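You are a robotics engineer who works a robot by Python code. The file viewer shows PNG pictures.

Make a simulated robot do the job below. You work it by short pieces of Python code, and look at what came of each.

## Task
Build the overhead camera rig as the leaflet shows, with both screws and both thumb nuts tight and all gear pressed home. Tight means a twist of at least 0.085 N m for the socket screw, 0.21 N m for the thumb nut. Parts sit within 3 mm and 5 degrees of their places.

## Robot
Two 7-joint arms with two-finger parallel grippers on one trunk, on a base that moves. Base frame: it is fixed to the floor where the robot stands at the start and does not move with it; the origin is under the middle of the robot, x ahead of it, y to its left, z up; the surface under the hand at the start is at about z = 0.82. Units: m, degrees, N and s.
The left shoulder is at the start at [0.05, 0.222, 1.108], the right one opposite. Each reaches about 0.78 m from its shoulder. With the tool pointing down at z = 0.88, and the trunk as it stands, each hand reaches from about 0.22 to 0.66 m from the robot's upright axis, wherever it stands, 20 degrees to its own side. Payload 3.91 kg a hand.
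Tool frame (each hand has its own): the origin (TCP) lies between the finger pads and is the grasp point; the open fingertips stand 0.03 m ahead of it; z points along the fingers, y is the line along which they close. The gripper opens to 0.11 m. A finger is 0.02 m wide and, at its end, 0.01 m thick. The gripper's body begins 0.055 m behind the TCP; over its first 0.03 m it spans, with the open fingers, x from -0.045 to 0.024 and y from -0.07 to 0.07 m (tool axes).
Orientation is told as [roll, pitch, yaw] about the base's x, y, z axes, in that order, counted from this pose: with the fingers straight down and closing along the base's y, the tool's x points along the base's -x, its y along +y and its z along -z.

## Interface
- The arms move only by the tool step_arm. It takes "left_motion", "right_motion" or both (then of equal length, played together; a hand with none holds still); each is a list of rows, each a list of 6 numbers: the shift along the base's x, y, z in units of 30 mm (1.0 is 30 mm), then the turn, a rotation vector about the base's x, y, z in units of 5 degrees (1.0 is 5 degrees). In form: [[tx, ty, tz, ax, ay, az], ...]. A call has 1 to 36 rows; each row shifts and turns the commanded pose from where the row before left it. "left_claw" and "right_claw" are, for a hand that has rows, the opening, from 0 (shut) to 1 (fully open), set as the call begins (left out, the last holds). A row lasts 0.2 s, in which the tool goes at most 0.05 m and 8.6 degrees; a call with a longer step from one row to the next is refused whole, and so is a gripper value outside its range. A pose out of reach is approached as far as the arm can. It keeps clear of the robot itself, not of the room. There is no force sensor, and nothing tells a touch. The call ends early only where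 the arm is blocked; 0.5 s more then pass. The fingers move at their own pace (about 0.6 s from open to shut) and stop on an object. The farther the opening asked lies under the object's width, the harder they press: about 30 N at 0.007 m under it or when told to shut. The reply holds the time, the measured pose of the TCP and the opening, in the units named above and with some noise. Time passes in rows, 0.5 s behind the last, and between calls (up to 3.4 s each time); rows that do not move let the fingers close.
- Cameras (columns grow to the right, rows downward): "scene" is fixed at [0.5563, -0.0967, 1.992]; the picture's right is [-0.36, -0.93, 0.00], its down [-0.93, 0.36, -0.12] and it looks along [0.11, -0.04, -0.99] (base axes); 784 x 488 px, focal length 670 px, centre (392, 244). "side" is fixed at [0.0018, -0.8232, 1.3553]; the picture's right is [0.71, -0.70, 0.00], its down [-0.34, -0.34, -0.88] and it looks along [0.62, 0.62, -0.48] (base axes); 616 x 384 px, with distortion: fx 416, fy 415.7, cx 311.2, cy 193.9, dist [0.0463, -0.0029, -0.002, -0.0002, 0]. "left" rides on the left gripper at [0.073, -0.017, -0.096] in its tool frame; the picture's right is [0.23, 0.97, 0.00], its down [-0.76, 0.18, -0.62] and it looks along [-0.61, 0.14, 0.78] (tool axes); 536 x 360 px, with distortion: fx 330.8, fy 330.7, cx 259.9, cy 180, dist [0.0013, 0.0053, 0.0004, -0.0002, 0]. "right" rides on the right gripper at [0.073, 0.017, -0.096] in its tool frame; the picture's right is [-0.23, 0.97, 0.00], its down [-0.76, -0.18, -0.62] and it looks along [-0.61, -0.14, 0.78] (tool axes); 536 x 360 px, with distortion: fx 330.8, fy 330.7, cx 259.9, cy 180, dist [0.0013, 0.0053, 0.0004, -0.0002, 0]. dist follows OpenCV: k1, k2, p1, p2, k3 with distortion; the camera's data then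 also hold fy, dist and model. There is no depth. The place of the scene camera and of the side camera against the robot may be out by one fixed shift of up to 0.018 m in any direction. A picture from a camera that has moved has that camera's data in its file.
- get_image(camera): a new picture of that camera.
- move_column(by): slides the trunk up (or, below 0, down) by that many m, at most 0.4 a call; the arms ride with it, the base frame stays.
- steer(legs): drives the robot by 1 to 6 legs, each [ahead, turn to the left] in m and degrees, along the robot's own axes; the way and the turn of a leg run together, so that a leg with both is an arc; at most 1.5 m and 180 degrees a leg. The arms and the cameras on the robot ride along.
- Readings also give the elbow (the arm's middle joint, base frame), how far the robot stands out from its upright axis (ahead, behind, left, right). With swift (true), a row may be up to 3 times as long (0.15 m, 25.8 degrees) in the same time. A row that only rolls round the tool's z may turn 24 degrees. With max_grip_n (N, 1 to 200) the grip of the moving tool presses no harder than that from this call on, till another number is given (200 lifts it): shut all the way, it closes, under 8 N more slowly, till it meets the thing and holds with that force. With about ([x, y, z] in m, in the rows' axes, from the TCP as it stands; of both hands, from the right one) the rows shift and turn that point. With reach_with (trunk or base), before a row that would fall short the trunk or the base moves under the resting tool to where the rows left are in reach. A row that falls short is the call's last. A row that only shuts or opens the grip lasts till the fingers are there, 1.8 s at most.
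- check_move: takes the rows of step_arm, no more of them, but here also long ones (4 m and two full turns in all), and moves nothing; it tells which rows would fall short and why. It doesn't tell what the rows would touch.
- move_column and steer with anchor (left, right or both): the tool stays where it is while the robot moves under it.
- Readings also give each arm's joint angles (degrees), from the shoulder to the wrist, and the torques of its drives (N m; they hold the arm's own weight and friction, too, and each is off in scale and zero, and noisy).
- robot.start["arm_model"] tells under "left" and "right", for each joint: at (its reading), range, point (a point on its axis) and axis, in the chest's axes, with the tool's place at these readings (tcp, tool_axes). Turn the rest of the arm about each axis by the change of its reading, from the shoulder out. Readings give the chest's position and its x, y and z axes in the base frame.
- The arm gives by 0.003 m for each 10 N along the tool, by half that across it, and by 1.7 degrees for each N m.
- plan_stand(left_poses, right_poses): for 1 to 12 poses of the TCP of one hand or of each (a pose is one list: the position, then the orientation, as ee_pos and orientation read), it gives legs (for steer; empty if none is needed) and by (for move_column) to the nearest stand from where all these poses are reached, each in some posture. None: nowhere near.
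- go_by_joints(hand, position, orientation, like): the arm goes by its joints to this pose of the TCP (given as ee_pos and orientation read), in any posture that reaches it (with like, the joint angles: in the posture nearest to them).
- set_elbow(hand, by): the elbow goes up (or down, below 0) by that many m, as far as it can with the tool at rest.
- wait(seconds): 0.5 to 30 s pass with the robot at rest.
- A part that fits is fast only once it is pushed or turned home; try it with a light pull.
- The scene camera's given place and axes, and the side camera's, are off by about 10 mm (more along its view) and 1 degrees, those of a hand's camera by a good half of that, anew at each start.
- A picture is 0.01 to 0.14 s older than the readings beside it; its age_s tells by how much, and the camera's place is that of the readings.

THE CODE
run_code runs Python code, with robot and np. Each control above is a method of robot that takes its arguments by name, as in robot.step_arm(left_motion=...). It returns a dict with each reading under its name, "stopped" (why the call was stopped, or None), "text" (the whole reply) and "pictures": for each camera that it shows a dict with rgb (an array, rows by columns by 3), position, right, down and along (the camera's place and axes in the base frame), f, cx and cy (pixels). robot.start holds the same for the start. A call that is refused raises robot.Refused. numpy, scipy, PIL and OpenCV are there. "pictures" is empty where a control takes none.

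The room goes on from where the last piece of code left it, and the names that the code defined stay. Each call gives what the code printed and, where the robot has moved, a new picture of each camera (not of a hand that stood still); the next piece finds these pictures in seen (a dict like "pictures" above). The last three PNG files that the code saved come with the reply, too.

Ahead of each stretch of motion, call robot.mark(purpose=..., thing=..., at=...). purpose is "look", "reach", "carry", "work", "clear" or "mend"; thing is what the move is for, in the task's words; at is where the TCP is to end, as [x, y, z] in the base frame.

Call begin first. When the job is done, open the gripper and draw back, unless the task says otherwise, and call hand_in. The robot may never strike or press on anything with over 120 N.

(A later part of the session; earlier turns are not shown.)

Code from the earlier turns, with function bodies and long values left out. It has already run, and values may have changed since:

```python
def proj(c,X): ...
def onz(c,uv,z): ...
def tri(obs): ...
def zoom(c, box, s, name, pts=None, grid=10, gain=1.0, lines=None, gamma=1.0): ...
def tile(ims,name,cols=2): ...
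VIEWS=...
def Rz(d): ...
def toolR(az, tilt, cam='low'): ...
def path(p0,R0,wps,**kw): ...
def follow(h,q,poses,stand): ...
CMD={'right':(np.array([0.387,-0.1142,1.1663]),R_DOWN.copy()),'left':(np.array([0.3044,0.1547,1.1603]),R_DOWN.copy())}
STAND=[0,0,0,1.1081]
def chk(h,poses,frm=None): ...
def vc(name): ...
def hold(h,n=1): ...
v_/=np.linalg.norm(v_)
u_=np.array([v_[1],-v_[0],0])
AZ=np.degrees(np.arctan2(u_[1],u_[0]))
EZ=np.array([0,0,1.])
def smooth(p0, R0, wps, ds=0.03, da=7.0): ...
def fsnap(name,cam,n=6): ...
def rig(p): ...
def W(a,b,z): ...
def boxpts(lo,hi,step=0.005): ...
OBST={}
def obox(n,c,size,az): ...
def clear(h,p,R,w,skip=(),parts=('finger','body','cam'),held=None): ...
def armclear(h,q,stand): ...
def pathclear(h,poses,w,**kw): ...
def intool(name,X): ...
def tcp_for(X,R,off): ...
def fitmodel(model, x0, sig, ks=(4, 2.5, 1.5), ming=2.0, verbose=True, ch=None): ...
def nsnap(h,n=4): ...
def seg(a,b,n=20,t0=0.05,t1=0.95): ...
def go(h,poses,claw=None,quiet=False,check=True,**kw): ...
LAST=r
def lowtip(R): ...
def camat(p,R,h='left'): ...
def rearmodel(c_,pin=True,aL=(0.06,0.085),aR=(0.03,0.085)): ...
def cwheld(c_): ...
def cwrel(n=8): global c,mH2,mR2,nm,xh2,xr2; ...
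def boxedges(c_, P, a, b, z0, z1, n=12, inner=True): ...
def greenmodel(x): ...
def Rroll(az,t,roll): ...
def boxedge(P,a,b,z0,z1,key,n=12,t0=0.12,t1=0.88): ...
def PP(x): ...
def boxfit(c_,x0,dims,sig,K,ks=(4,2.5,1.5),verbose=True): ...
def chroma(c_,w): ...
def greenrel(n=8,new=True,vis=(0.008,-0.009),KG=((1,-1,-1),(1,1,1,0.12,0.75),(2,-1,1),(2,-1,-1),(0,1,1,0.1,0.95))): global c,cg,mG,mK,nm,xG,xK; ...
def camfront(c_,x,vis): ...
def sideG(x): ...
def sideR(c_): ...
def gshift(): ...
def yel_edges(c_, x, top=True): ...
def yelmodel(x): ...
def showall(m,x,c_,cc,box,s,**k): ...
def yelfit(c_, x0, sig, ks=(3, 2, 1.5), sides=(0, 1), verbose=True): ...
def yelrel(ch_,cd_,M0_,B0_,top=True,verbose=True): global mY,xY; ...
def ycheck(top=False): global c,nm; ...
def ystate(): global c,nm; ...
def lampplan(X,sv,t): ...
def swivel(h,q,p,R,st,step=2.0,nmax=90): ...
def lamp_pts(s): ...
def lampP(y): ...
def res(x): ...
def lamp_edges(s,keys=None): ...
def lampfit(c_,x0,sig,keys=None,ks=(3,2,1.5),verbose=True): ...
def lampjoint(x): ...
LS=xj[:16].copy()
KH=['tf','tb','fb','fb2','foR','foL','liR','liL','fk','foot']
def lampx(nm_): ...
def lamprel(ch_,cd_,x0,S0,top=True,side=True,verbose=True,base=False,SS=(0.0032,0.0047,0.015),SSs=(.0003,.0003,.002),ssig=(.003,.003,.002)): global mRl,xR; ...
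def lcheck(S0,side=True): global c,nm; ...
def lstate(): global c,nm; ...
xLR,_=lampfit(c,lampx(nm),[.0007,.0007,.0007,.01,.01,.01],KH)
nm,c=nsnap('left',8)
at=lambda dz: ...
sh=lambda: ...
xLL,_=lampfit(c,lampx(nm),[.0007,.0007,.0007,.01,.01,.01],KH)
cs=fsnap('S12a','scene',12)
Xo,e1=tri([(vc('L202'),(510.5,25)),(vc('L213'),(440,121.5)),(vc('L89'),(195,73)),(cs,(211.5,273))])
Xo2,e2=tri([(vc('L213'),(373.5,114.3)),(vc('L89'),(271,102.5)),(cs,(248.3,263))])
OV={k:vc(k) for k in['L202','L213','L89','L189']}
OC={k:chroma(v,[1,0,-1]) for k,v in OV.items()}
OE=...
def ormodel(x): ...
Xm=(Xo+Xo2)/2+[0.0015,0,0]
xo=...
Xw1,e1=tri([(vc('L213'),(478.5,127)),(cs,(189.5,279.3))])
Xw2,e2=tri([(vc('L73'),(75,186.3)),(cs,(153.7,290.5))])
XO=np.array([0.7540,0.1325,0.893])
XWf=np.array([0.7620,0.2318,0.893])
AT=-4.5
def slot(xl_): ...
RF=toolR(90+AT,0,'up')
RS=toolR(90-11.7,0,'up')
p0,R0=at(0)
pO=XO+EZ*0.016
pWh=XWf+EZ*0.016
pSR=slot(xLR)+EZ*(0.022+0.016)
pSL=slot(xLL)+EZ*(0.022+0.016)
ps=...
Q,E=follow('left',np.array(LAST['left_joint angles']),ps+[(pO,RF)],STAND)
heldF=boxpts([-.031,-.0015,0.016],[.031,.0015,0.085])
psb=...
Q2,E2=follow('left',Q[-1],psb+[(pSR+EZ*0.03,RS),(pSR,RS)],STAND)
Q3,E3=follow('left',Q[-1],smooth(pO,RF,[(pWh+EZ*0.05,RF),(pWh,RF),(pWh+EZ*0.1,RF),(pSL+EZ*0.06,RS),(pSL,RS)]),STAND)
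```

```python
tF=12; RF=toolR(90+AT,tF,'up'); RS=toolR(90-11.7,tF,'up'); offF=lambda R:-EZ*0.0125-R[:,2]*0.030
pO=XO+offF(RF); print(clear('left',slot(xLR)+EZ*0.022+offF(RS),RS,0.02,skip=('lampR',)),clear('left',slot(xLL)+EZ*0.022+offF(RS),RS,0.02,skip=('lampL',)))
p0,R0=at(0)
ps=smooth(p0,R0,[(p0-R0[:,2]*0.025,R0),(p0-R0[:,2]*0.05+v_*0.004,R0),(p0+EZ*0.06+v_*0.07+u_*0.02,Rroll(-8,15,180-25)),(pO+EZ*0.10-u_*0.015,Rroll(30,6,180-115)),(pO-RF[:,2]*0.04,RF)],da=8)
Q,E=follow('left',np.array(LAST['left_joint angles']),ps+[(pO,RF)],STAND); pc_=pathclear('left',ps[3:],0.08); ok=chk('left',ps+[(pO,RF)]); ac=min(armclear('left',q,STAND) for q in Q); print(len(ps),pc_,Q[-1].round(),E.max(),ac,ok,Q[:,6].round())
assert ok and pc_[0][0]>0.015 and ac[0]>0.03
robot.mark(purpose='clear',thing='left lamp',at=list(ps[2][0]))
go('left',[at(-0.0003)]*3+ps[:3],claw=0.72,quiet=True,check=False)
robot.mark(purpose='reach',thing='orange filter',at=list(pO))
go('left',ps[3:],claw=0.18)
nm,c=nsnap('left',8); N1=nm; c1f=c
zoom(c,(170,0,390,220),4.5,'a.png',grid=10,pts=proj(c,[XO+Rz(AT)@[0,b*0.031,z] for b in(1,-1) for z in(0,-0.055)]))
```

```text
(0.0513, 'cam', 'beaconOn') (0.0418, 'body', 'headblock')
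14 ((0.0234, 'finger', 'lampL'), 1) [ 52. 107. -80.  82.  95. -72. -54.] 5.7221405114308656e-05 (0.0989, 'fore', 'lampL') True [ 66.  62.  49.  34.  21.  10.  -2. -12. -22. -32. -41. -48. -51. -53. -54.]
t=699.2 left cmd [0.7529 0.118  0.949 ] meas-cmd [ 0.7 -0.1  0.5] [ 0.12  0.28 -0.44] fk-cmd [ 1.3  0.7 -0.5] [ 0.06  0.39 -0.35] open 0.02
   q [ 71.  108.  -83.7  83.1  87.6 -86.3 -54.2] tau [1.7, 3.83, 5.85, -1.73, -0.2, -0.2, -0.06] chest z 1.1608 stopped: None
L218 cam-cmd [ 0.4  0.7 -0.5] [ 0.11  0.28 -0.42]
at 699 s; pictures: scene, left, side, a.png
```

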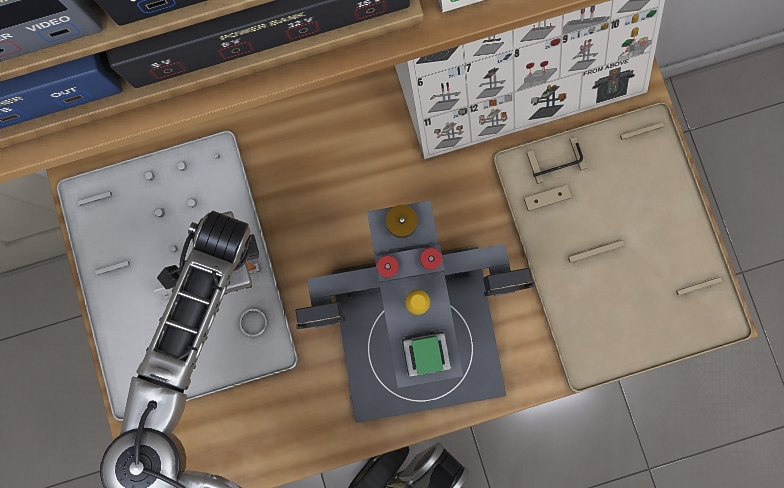

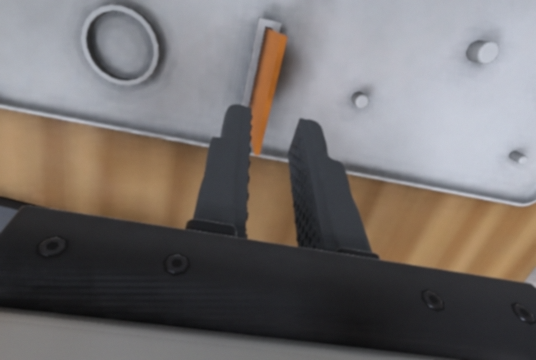

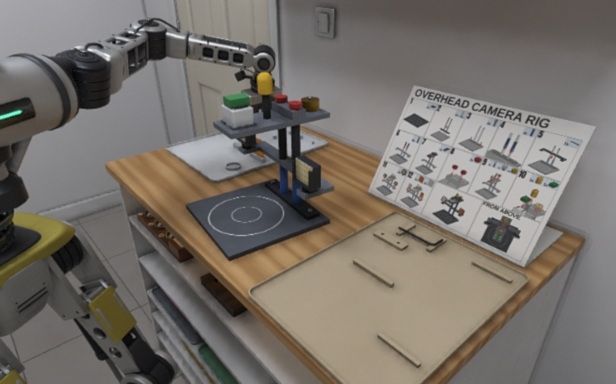

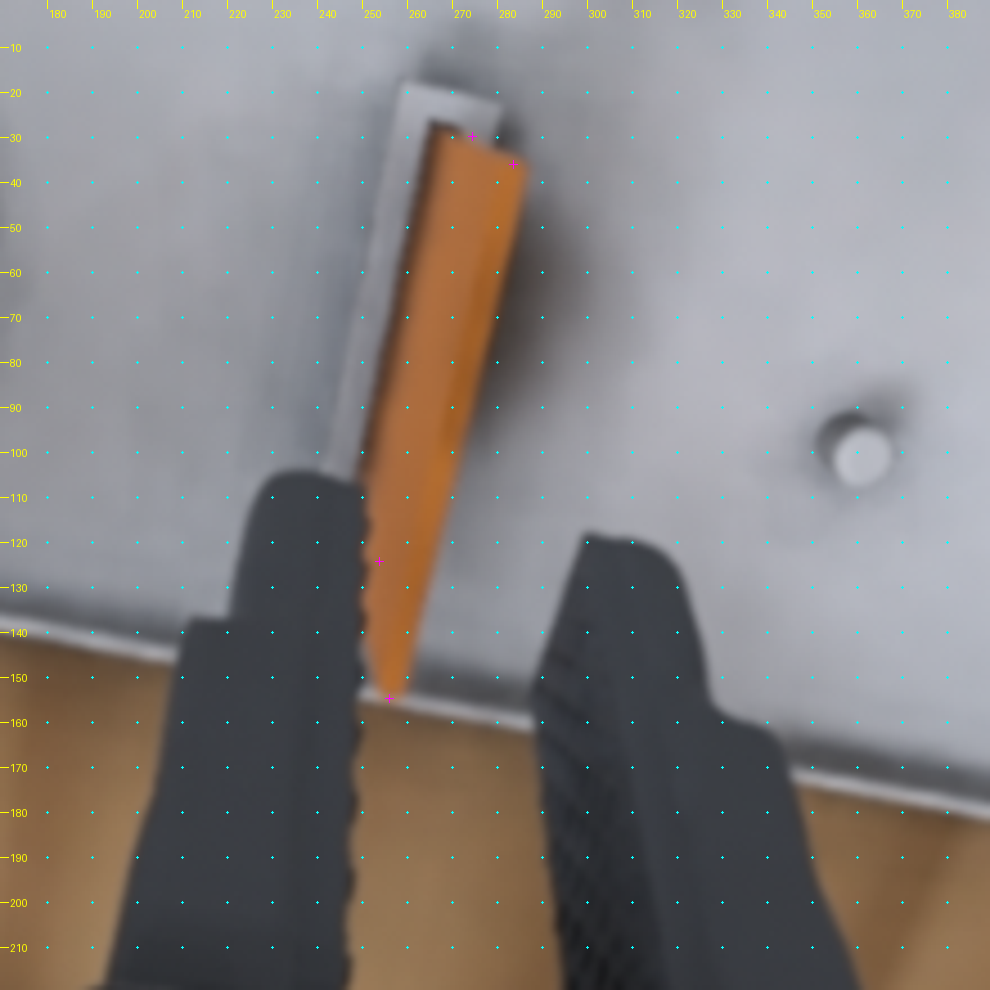

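```python
zoom(c1f,(235,5,305,115),10,'b.png',grid=10)
cO=chroma(c1f,[1,0,-1])
FK=[((1,1,1),0),((1,-1,1,0.3,0.9),1),((0,1,1,.25,.75),0),((0,-1,1,.25,.75),0),((2,-1,1,0.25,0.9),0)]
def fm(x): 
    P=PP(x); return [((c1f if g else cO),boxedge(P,x[6],x[7],-0.068,0,e[:3],12 if e[0] else 4,*e[3:]),0) for e,g in FK]+[(cO,seg(P(-x[6],-0.018,-0.056),P(-x[6],0.028,-0.056),12),0)]
xf=fitmodel(fm,[*XO,np.radians(AT),0.04,0,0.0015,0.031],[.001,.001,.0007,.02,.03,.002,.0003,.0005],ks=(3,2,1.5),ming=1.2); print(np.round(xf*1000,1),np.degrees(xf[3:6]))
showall(fm,xf,c1f,cO,(235,5,305,165),6,name='a.png')
for uv in[(259,17.7),(281,23),(264.5,25.8)]: print(((onz(c1f,uv,0.8365)-xf[:3])@Rz(AT)*1000).round(1))
```

```text
fit n 56 / 56 inl 56 med 0.08 sd [0.1  0.18 0.67 3.91 2.68 1.83 0.06 0.15]
[754.1 132.9 893.  -86.3  71.9  -0.2   1.5  31. ] [-4.9448  4.1185 -0.0132]
[-10.9  35.  -56.5]
[  3.1  35.1 -56.5]
[ -6.6  31.4 -56.5]
at 699 s; pictures: b.png, a.png
```

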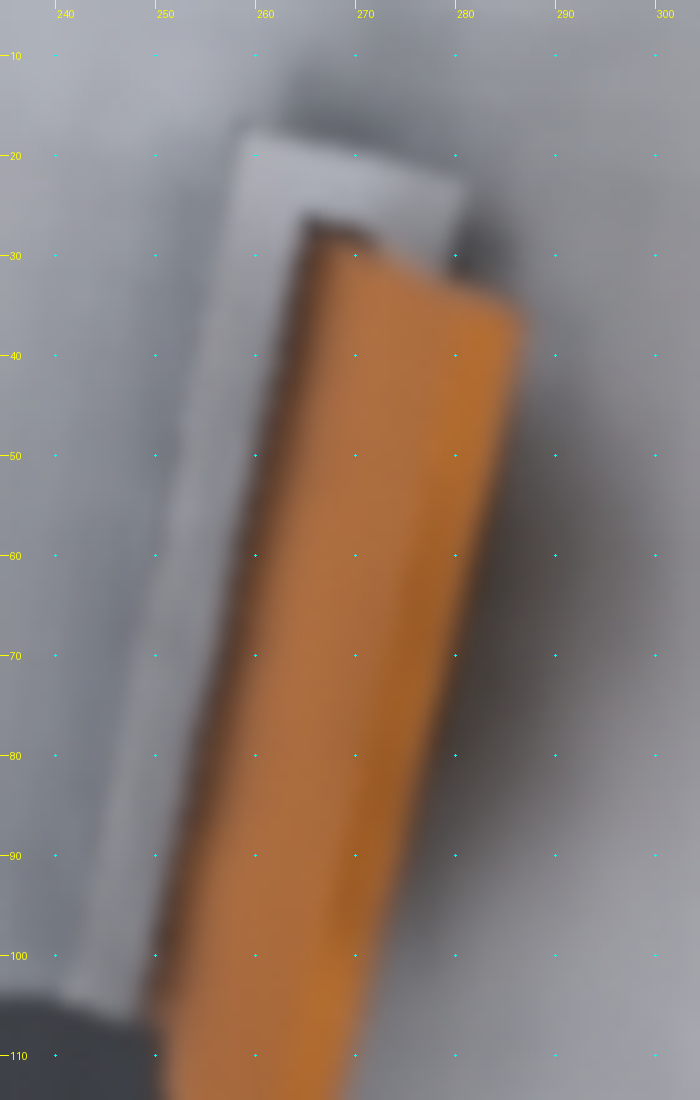

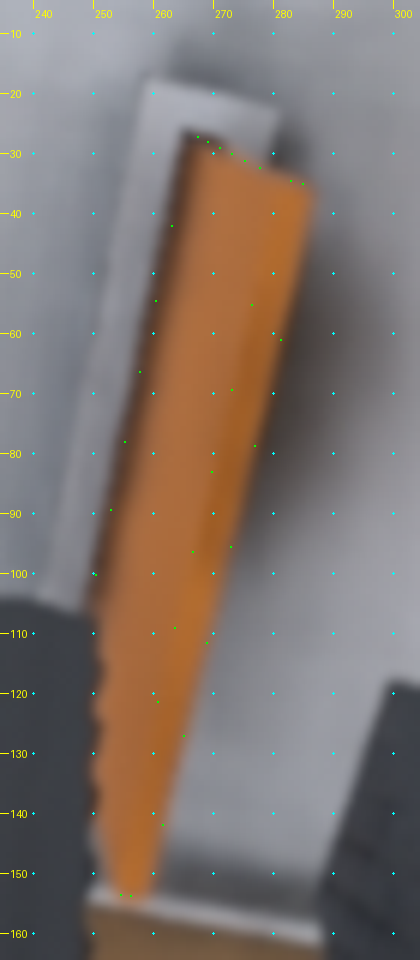

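```python
XOc=xf[:3]+Rz(AT)@np.array([-0.0039,0,0]); e=VIEWS[N1]['p']-CMD['left'][0]; print(e)
RF=toolR(90+AT+0.2,tF,'up'); pO=XOc+offF(RF)-np.array([0.0006,0.0007,0])
go('left',path(*CMD['left'],[(pO-RF[:,2]*0.02,RF),(pO,RF)],ds=0.012),quiet=True)
nm,c=nsnap('left',6); N2=nm; c2f=c; print(intool(N2,XOc),intool(N2,xf[:3]))
cO=chroma(c,[1,0,-1]); c1f_=c1f
def ffit(c_,x0,sig,K,w=(1,0,-1),low=None,ks=(3,2,1.5),H=0.068,ming=1.2):
    cc=chroma(c_,w) if w is not None else c_
    def m(x):
        P=PP(x); return [((c_ if g else cc),boxedge(P,x[6],x[7],-x[8],0,e[:3],12 if e[0] else 4,*e[3:]),0) for e,g in K]
    return fitmodel(m,np.array(x0,float),sig,ks=ks,ming=ming),m,cc
xf2,mf,cc=ffit(c,[*xf,0.068],[.001,.001,.0007,.01,.01,.002,.0001,.0002,1e-5],[((1,1,1),0),((0,1,1,.25,.75),0),((0,-1,1,.25,.75),0),((2,-1,1,0.25,0.9),0)]); print(np.round(xf2*1000,1),np.degrees(xf2[3:6]))
XOc2=xf2[:3]+Rz(AT)@np.array([-0.0039,0,0]); it=intool(N2,XOc2); print(it)
showall(mf,xf2,c,cc,(200,20,350,240),4,name='a.png')
```

```text
[ 0.0008  0.0004 -0.0001]
L219 cam-cmd [-0.1  0.9 -0. ] [-0.02  0.37 -0.43]
[0.0029 0.0002 0.0178] [0.0029 0.0041 0.0178]
fit n 32 / 32 inl 32 med 0.15 sd [ 0.3   0.3   0.8   4.52 16.54  2.39  0.27  0.2   0.01]
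[754.7 133.4 893.3 -83.1  85.9  -0.9   0.2  31.2  68. ] [-4.7597  4.919  -0.0534]
[0.0034 0.0008 0.0176]
at 700 s; pictures: scene, left, side, a.png
```

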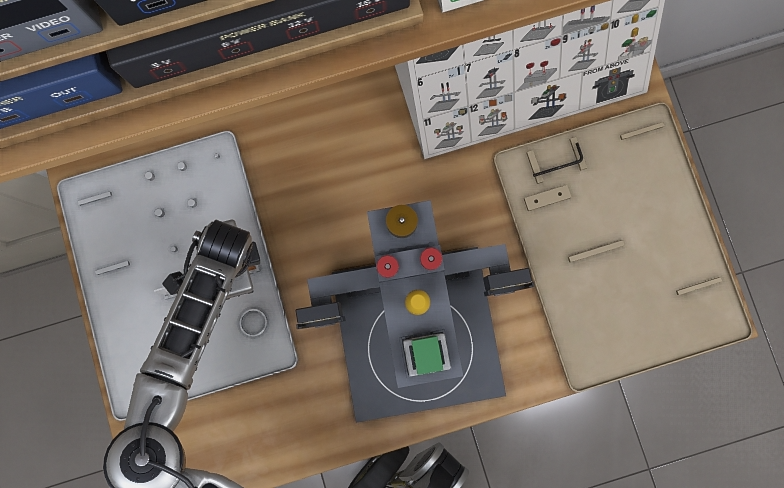

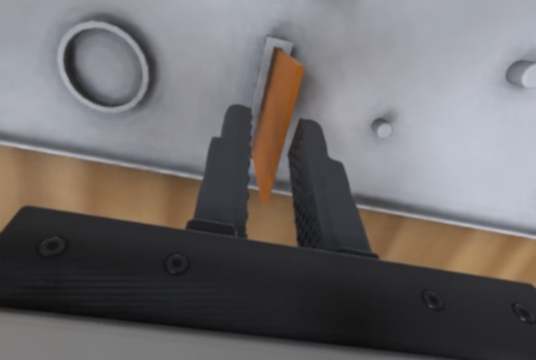

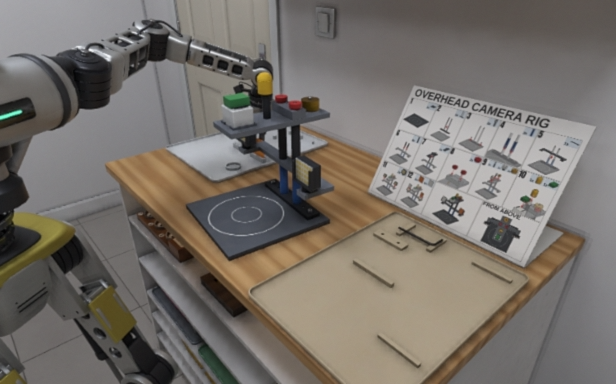

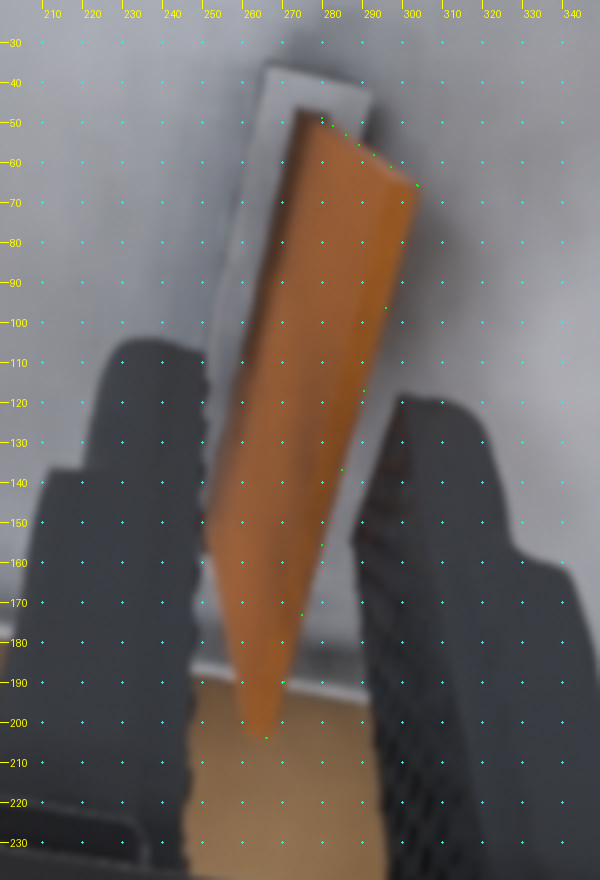

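```python
go('left',hold('left'),claw=0.0)
nm,c=nsnap('left',8); N3=nm; c3f=c
V=VIEWS[N3]; X0=V['p']+V['R']@np.array([0.003,0,0.0177])
zoom(c,(220,20,330,230),5,'a.png',pts=proj(c,[X0+Rz(AT)@[a*0.0015,b*0.031,z] for a in(1,-1) for b in(1,-1) for z in(0,-0.056)]))
```

```text
t=700.9 left cmd [0.7492 0.1263 0.9098] meas-cmd [ 0.3  0.5 -0. ] [-0.18  0.31 -0.24] fk-cmd [ 1.2  1.4 -0.3] [ 0.03  0.32 -0.22] open 0.0021
   q [ 69.2 107.7 -90.2  82.9  89.1 -78.2 -53.5] tau [1.34, 5.07, 5.71, -1.66, -0.32, -0.02, -0.02] chest z 1.1608 stopped: None
L220 cam-cmd [1.4 1.2 0.1] [ 0.05  0.27 -0.18]
at 701 s; pictures: scene, left, side, a.png
```

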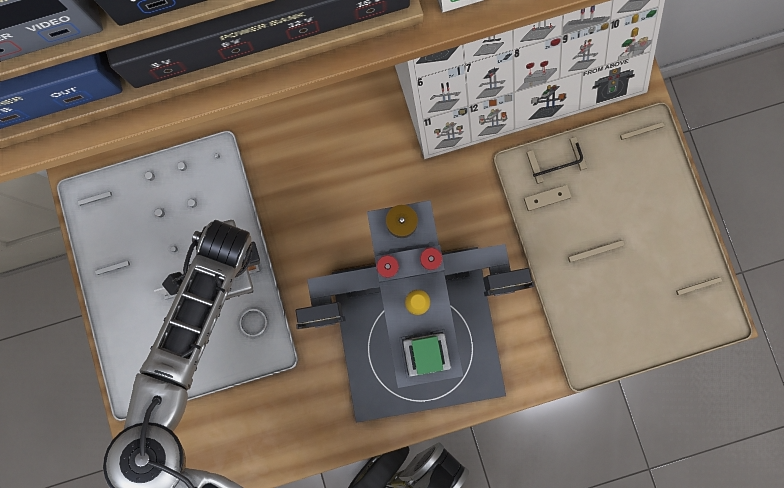

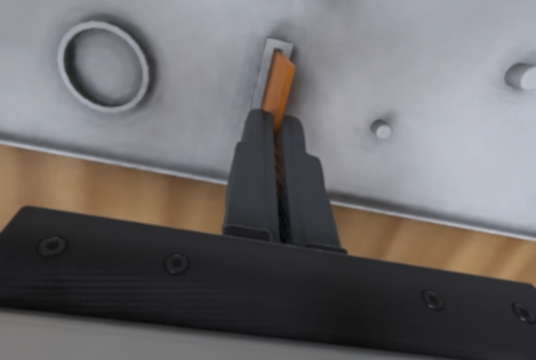

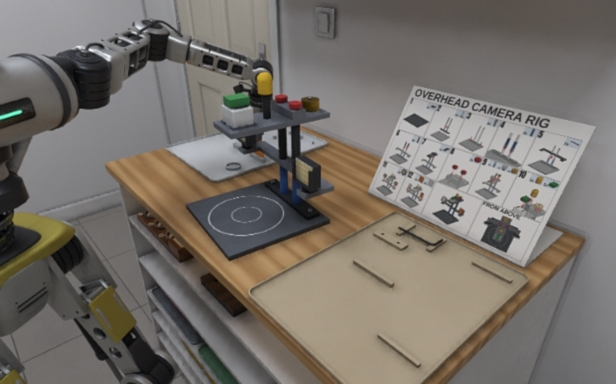

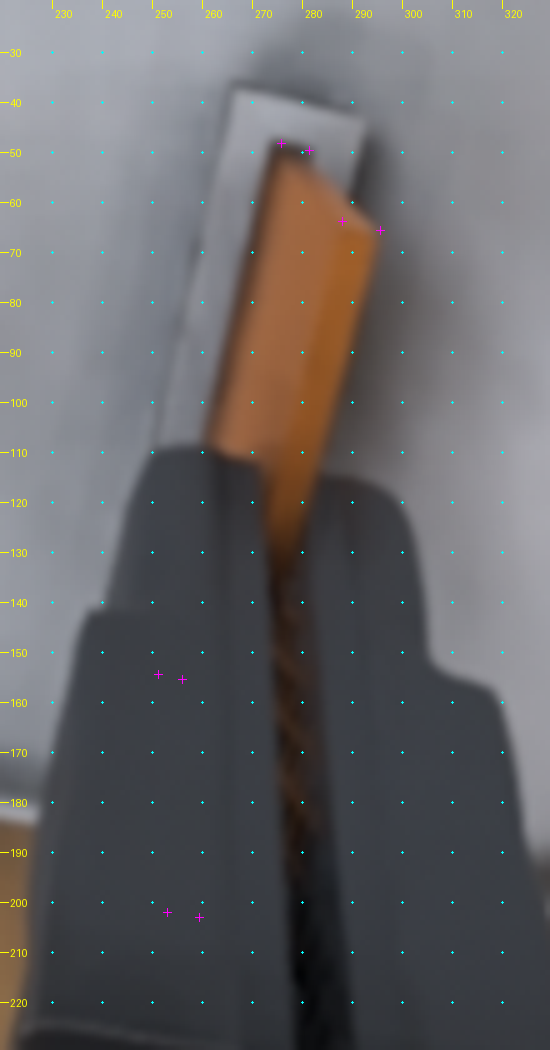

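```python
del OBST['orange']
Fin=np.array([0.003,0,0.0177]); FR=RF.T@Rz(AT+0.2)
heldF=boxpts([-.0015,-.031,-0.069],[.0015,.031,0])@FR.T+Fin
RS=toolR(90-11.5,tF,'up'); pS=tcp_for(slot(xLR)+EZ*(0.069+0.010),RS,Fin); p0,R0=CMD['left']
ps=smooth(p0,R0,[(p0+EZ*0.025,R0),(p0+EZ*0.07,R0),(W(0.0,0.23,0.28),toolR(83,tF,'up')),(W(-0.125,0.08,0.40),RS),(W(-0.135,-0.05,0.40),RS),(W(-0.085,-0.15,0.34),RS),(pS+EZ*0.02-u_*0.003,RS),(pS,RS)])
pc_=pathclear('left',ps[2:-2],0.003,held=heldF); ok=chk('left',ps+[(pS-EZ*0.03,RS),(pS-EZ*0.062,RS)]); print(len(ps),pc_,ok)
Q,E=follow('left',np.array(LAST['left_joint angles']),ps+[(pS-EZ*0.03,RS),(pS-EZ*0.058,RS)],STAND); ac=min(armclear('left',q,STAND) for q in Q); print(Q[-1].round(),E.max(),ac)
assert ok and pc_[0][0]>0.015 and ac[0]>0.03
robot.mark(purpose='carry',thing='orange filter',at=list(pS-EZ*0.056))
go('left',[(p0+EZ*0.006,R0)]+ps)
nm,c=nsnap('left',8); N4=nm; c4f=c; cd4=fsnap('S12b','side',12); V=VIEWS[N4]; Fw=V['p']+V['R']@Fin; Rf=V['R']@FR
dL=lamp_pts(LS); LP=lambda xl_,ks:[PP(xl_)(*dL[k]) for k in ks]
kk=['tfR','tfL','tbR','tbL','ftR','ftL','woR','woL','lwL','lwR','wiL','wiR']
zoom(c,(200,0,370,180),6,'a.png',gamma=0.6,pts=proj(c,[Fw+Rf@[a*0.0015,b*0.031,z] for a in(1,-1) for b in(1,-1) for z in(0,-0.069)]+LP(xLR,kk)))
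zoom(cd4,(275,105,345,200),10,'b.png',gamma=0.6,pts=proj(cd4,[Fw+Rf@[-0.0015,b*0.031,z] for b in(1,-1) for z in(0,-0.069)]+LP(xLR,kk[:8])))
```

```text
27 ((0.0247, 'held', 'greenOn'), 14) True
[-51. 139.  41.  86. 119. -86.  -9.] 0.0001599006008000958 (0.0654, 'fore', 'beaconOn')
t=707.0 left cmd [ 0.5506 -0.2744  1.1017] meas-cmd [-0.1  0.2 -0.5] [ 0.08  0.38 -0.42] fk-cmd [1.6 0.7 0.9] [ 0.17  0.33 -0.42] open 0.0021
   q [-44.9 140.6  40.9  82.1 123.4 -92.6 -12.3] tau [11.58, 3.13, 4.72, -3.51, -0.22, -0.09, -0.05] chest z 1.1651 stopped: None
L221 cam-cmd [ 0.1  0.5 -1. ] [ 0.2   0.35 -0.35]
at 707 s; pictures: scene, left, side, a.png, b.png
```

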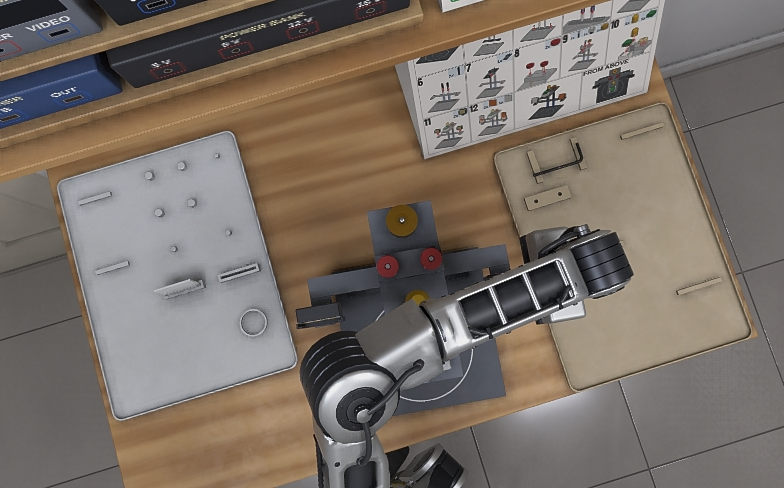

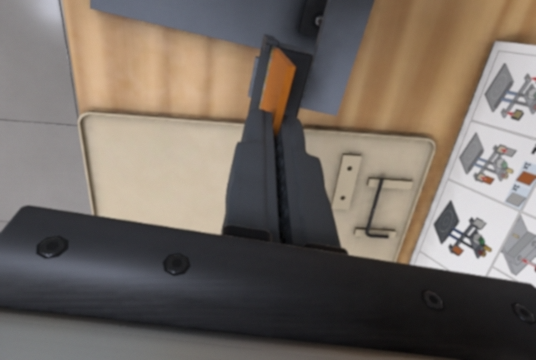

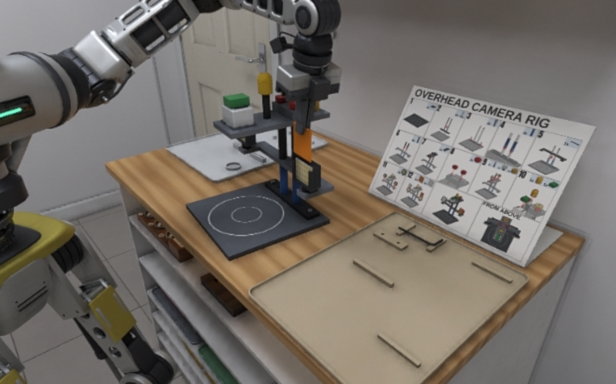

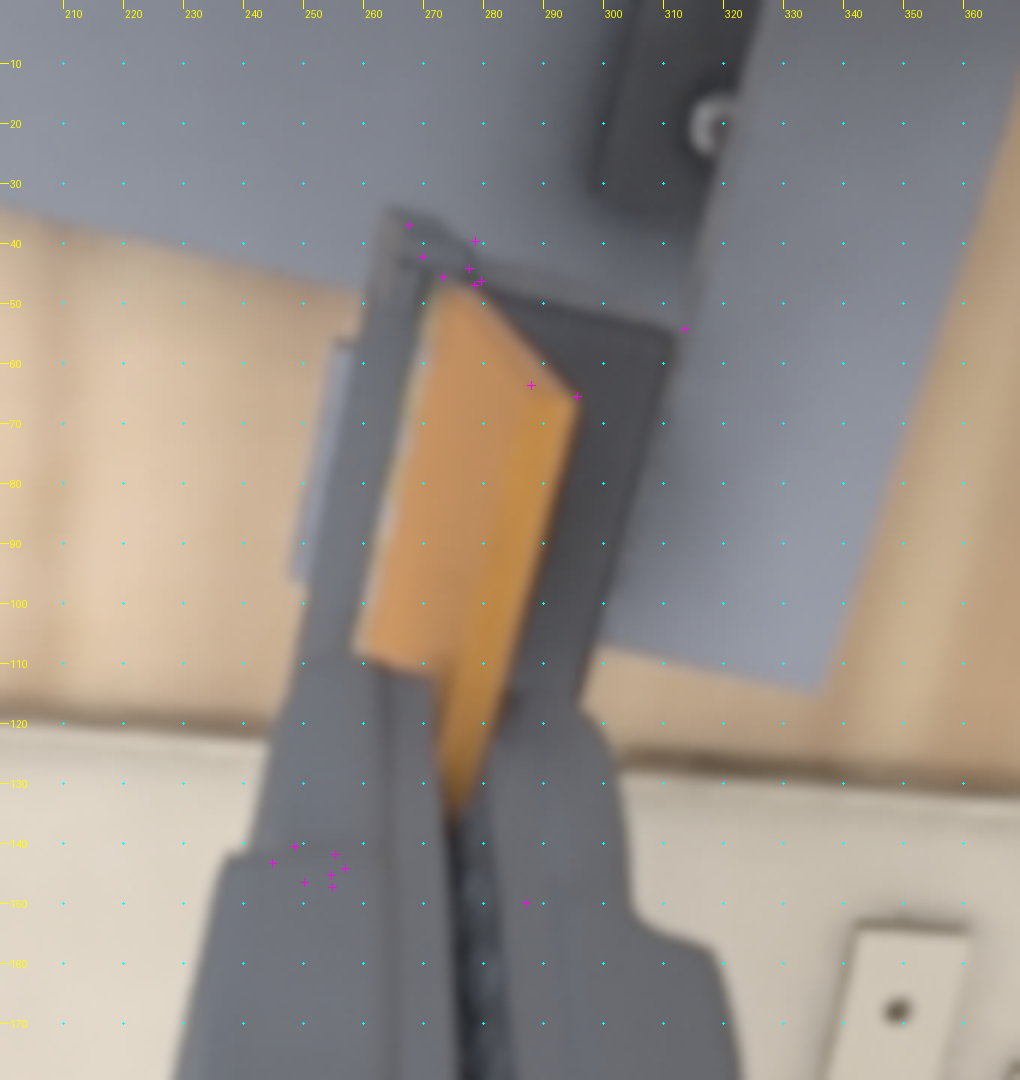

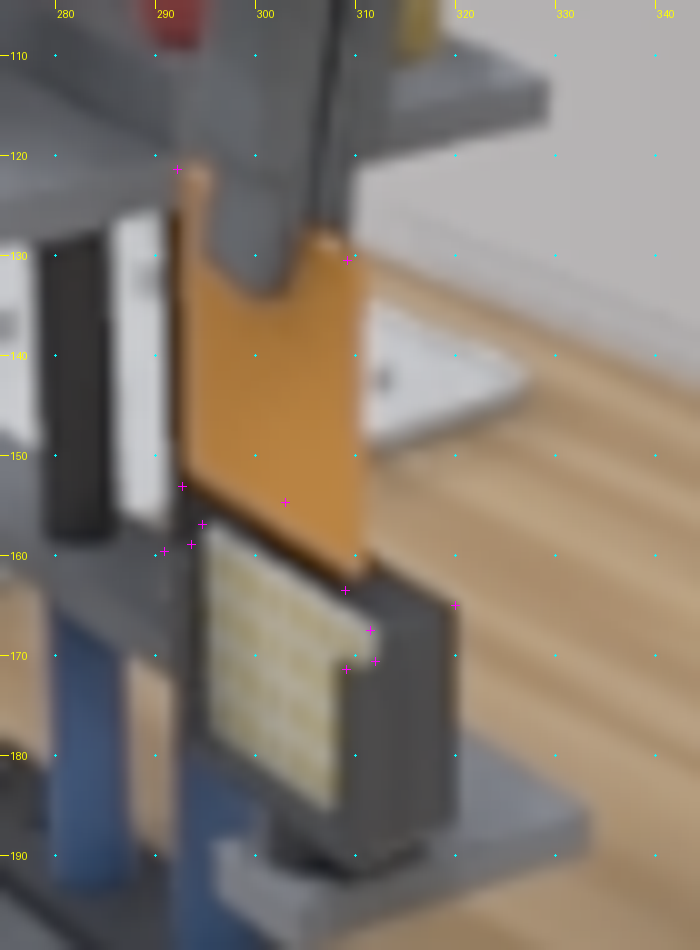

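```python
print(LS, Fin, FR, xLR, xLL, KH)
N5,c5=nsnap('left',8); cd5=fsnap('S12c','side',8); cs5=fsnap('SC12c','scene',8)
zoom(c5,(0,0,536,360),2,'a.png',grid=0,gamma=0.7)
u,v=proj(cd5,slot(xLR))[0].astype(int); print(u,v)
zoom(cd5,(u-45,v-70,u+45,v+40),9,'b.png',gamma=0.7)
u,v=proj(cs5,slot(xLR))[0].astype(int); print(u,v)
zoom(cs5,(u-70,v-60,u+70,v+60),7,'c.png',gamma=0.7)
```

```text
[ 0.0105  0.0315  0.0503  0.0183  0.0346  0.032   0.0054  0.0505  0.0114  0.002   0.027   0.0045 -0.0041  0.0115  0.0665  0.0016] [0.003  0.     0.0177] [[-0.      0.9781  0.2079]
 [ 1.      0.      0.    ]
 [ 0.      0.2079 -0.9781]] [ 0.5655 -0.2707  1.006  -0.202  -0.0024 -0.002 ] [ 0.6226  0.0107  1.0057 -0.2055 -0.0022 -0.0032] ['tf', 'tb', 'fb', 'fb2', 'foR', 'foL', 'liR', 'liL', 'fk', 'foot']
L222 cam-cmd [ 0.1  0.5 -1. ] [ 0.2   0.35 -0.35]
301 162
510 287
at 707 s; pictures: a.png, b.png, c.png
```

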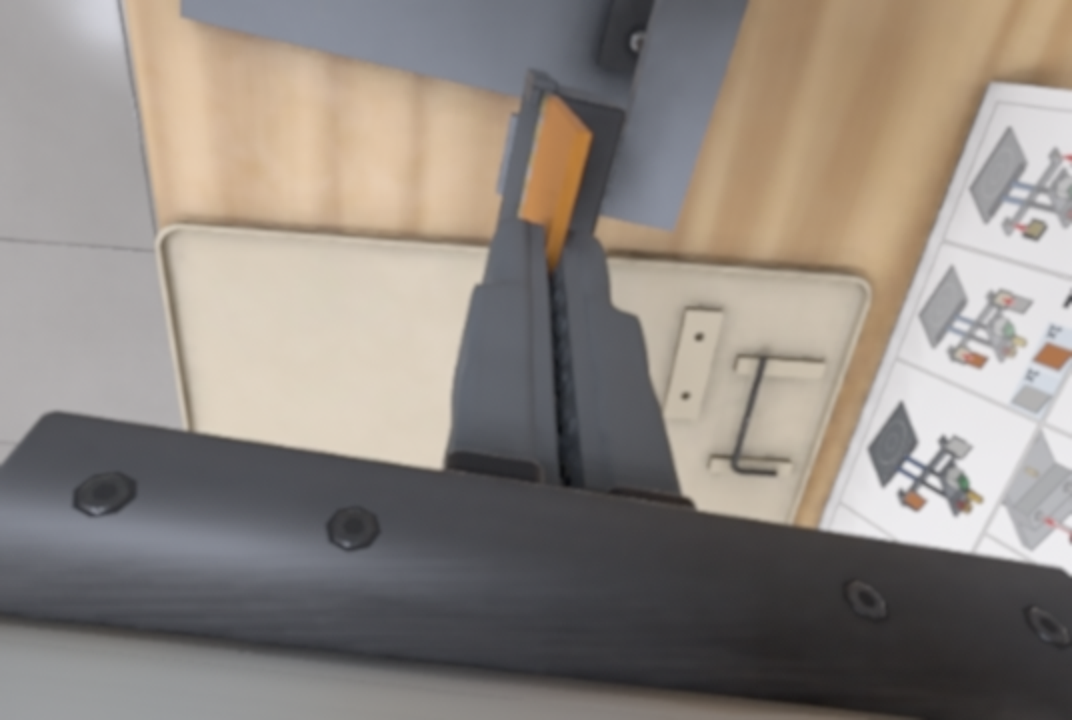

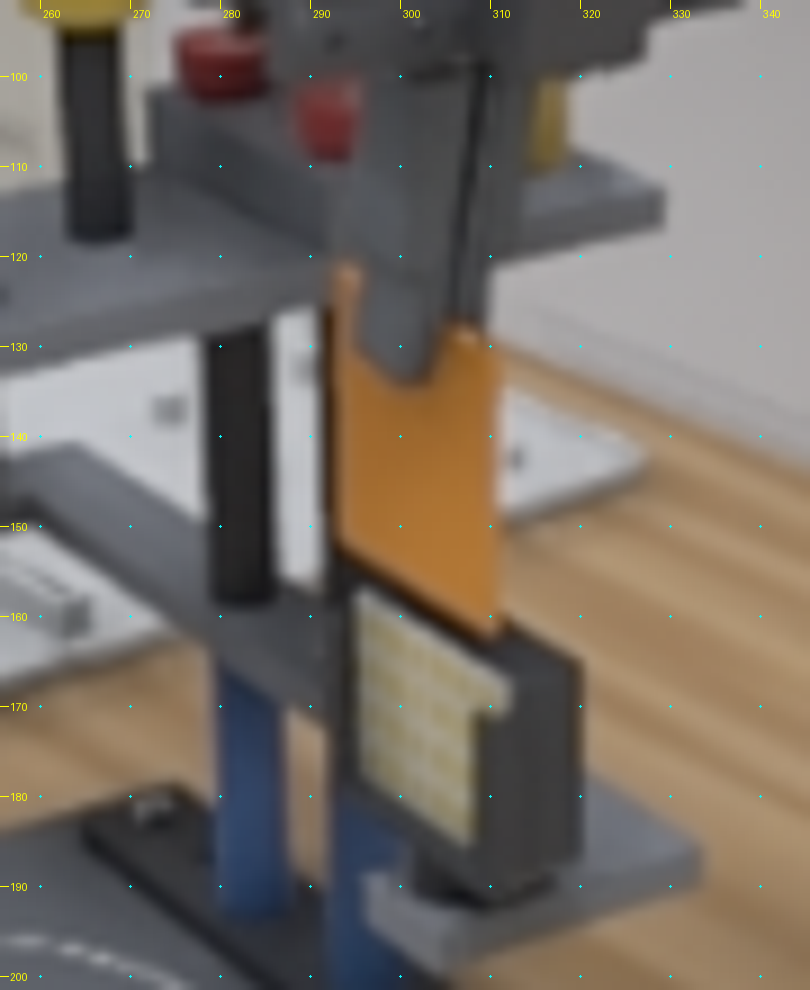

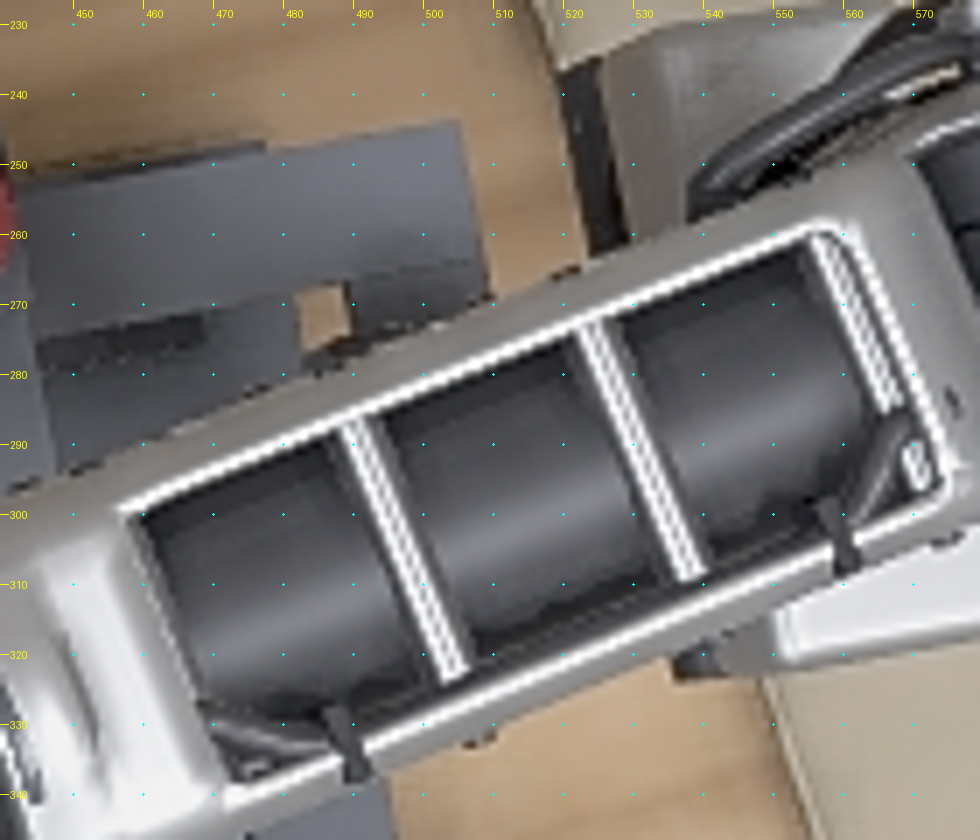

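```python
V=VIEWS[N5]; print(V['p'],CMD['left'][0]); 
Rf=V['R']@FR; Xf=V['p']+V['R']@Fin
print('filter axes',Rf.round(4)); print('top',rig(Xf), 'slot',rig(slot(xLR)))
def eul(R):
    # R=Rz@Ry@Rx
    return np.array([np.arctan2(R[1,0],R[0,0]),-np.arcsin(R[2,0]),np.arctan2(R[2,1],R[2,2])])
print(np.degrees(eul(Rf)), np.degrees(xLR[3:]))
def lampwire(x):
    P=PP(x); d=lamp_pts(LS); 
    E=[('tfR','tfL'),('tbR','tbL'),('tfR','tbR'),('tfL','tbL'),('ftL','woL'),('woL','wiL'),('wiL','lwL'),('lwL','lbL'),('lbL','lfL'),('lfL','ftL'),('ftR','woR'),('woR','wiR'),('wiR','lwR'),('lwR','lbR'),('lbR','lfR'),('lfR','ftR'),('ftL','fbL'),('ftR','fbR'),('fbL','fbR'),('lfL','flL'),('lfR','flR'),('flL','flR'),('tbR','bbR'),('woR','wbR')]
    return [np.array([P(*d[a]),P(*d[b])]) for a,b in E]
def filtwire(X,R,a=0.0015,b=0.031,H=0.066):
    P=lambda i,j,z:X+R@np.array([i,j,z]); L=[]
    for z in(0,-H):
        L+=[np.array([P(-a,-b,z),P(-a,b,z),P(a,b,z),P(a,-b,z),P(-a,-b,z)])]
    for i in(-a,a):
        for j in(-b,b): L+=[np.array([P(i,j,0),P(i,j,-H)])]
    return L
print(Rf)
ims=[zoom(c5,(240,20,320,130),9,None,gamma=0.6),zoom(c5,(240,20,320,130),9,None,gamma=0.6,lines=[proj(c5,l) for l in lampwire(xLR)])]
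tile(ims,'a.png')
```

```text
[ 0.5512 -0.2739  1.1015] [ 0.5506 -0.2744  1.1017]
filter axes [[ 0.9785  0.2062  0.0062]
 [-0.2061  0.9785 -0.0027]
 [-0.0066  0.0013  1.    ]]
top [ -55.24 -142.7   253.47] slot [ -55.6  -143.28  174.62]
[-11.8964   0.3772   0.0767] [-11.5729  -0.1392  -0.1166]
[[ 0.9785  0.2062  0.0062]
 [-0.2061  0.9785 -0.0027]
 [-0.0066  0.0013  1.    ]]
at 707 s; pictures: a.png
```

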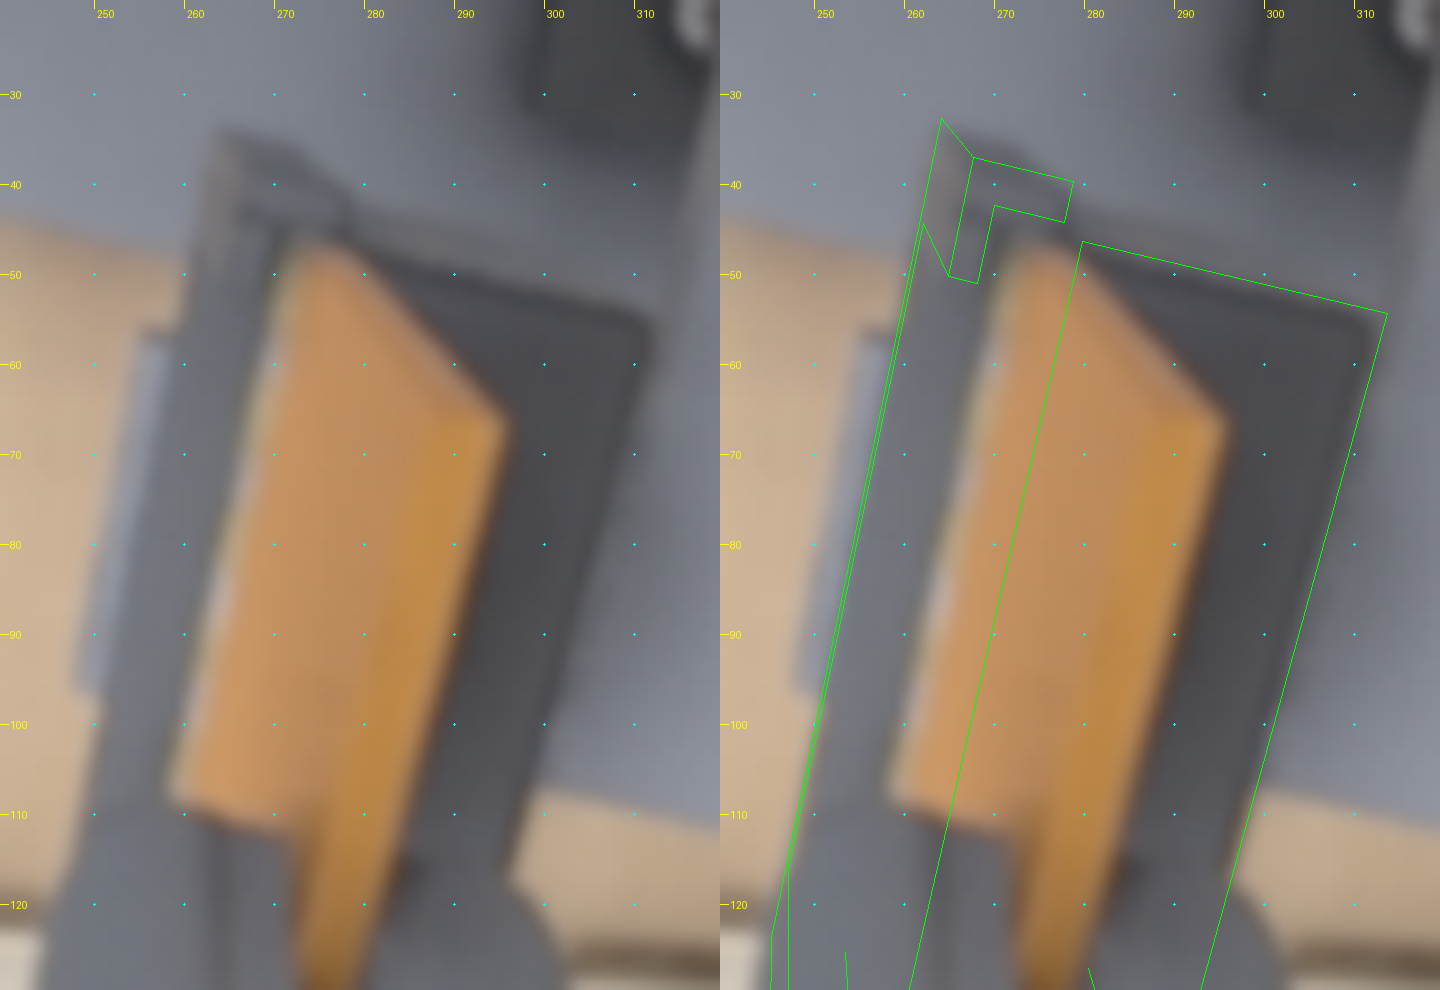

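```python
ims=[zoom(c5,(240,20,320,130),9,None,gamma=0.6,lines=[proj(c5,l) for l in filtwire(Xf,Rf)])]
u,v=301,162
ims.append(zoom(cd5,(u-15,v-46,u+25,v+36),12,None,gamma=0.6,lines=[proj(cd5,l) for l in lampwire(xLR)+filtwire(Xf,Rf)]))
ims.append(zoom(cd5,(u-15,v-46,u+25,v+36),12,None,gamma=0.6))
tile(ims,'a.png')
```

```text
at 707 s; pictures: a.png
```

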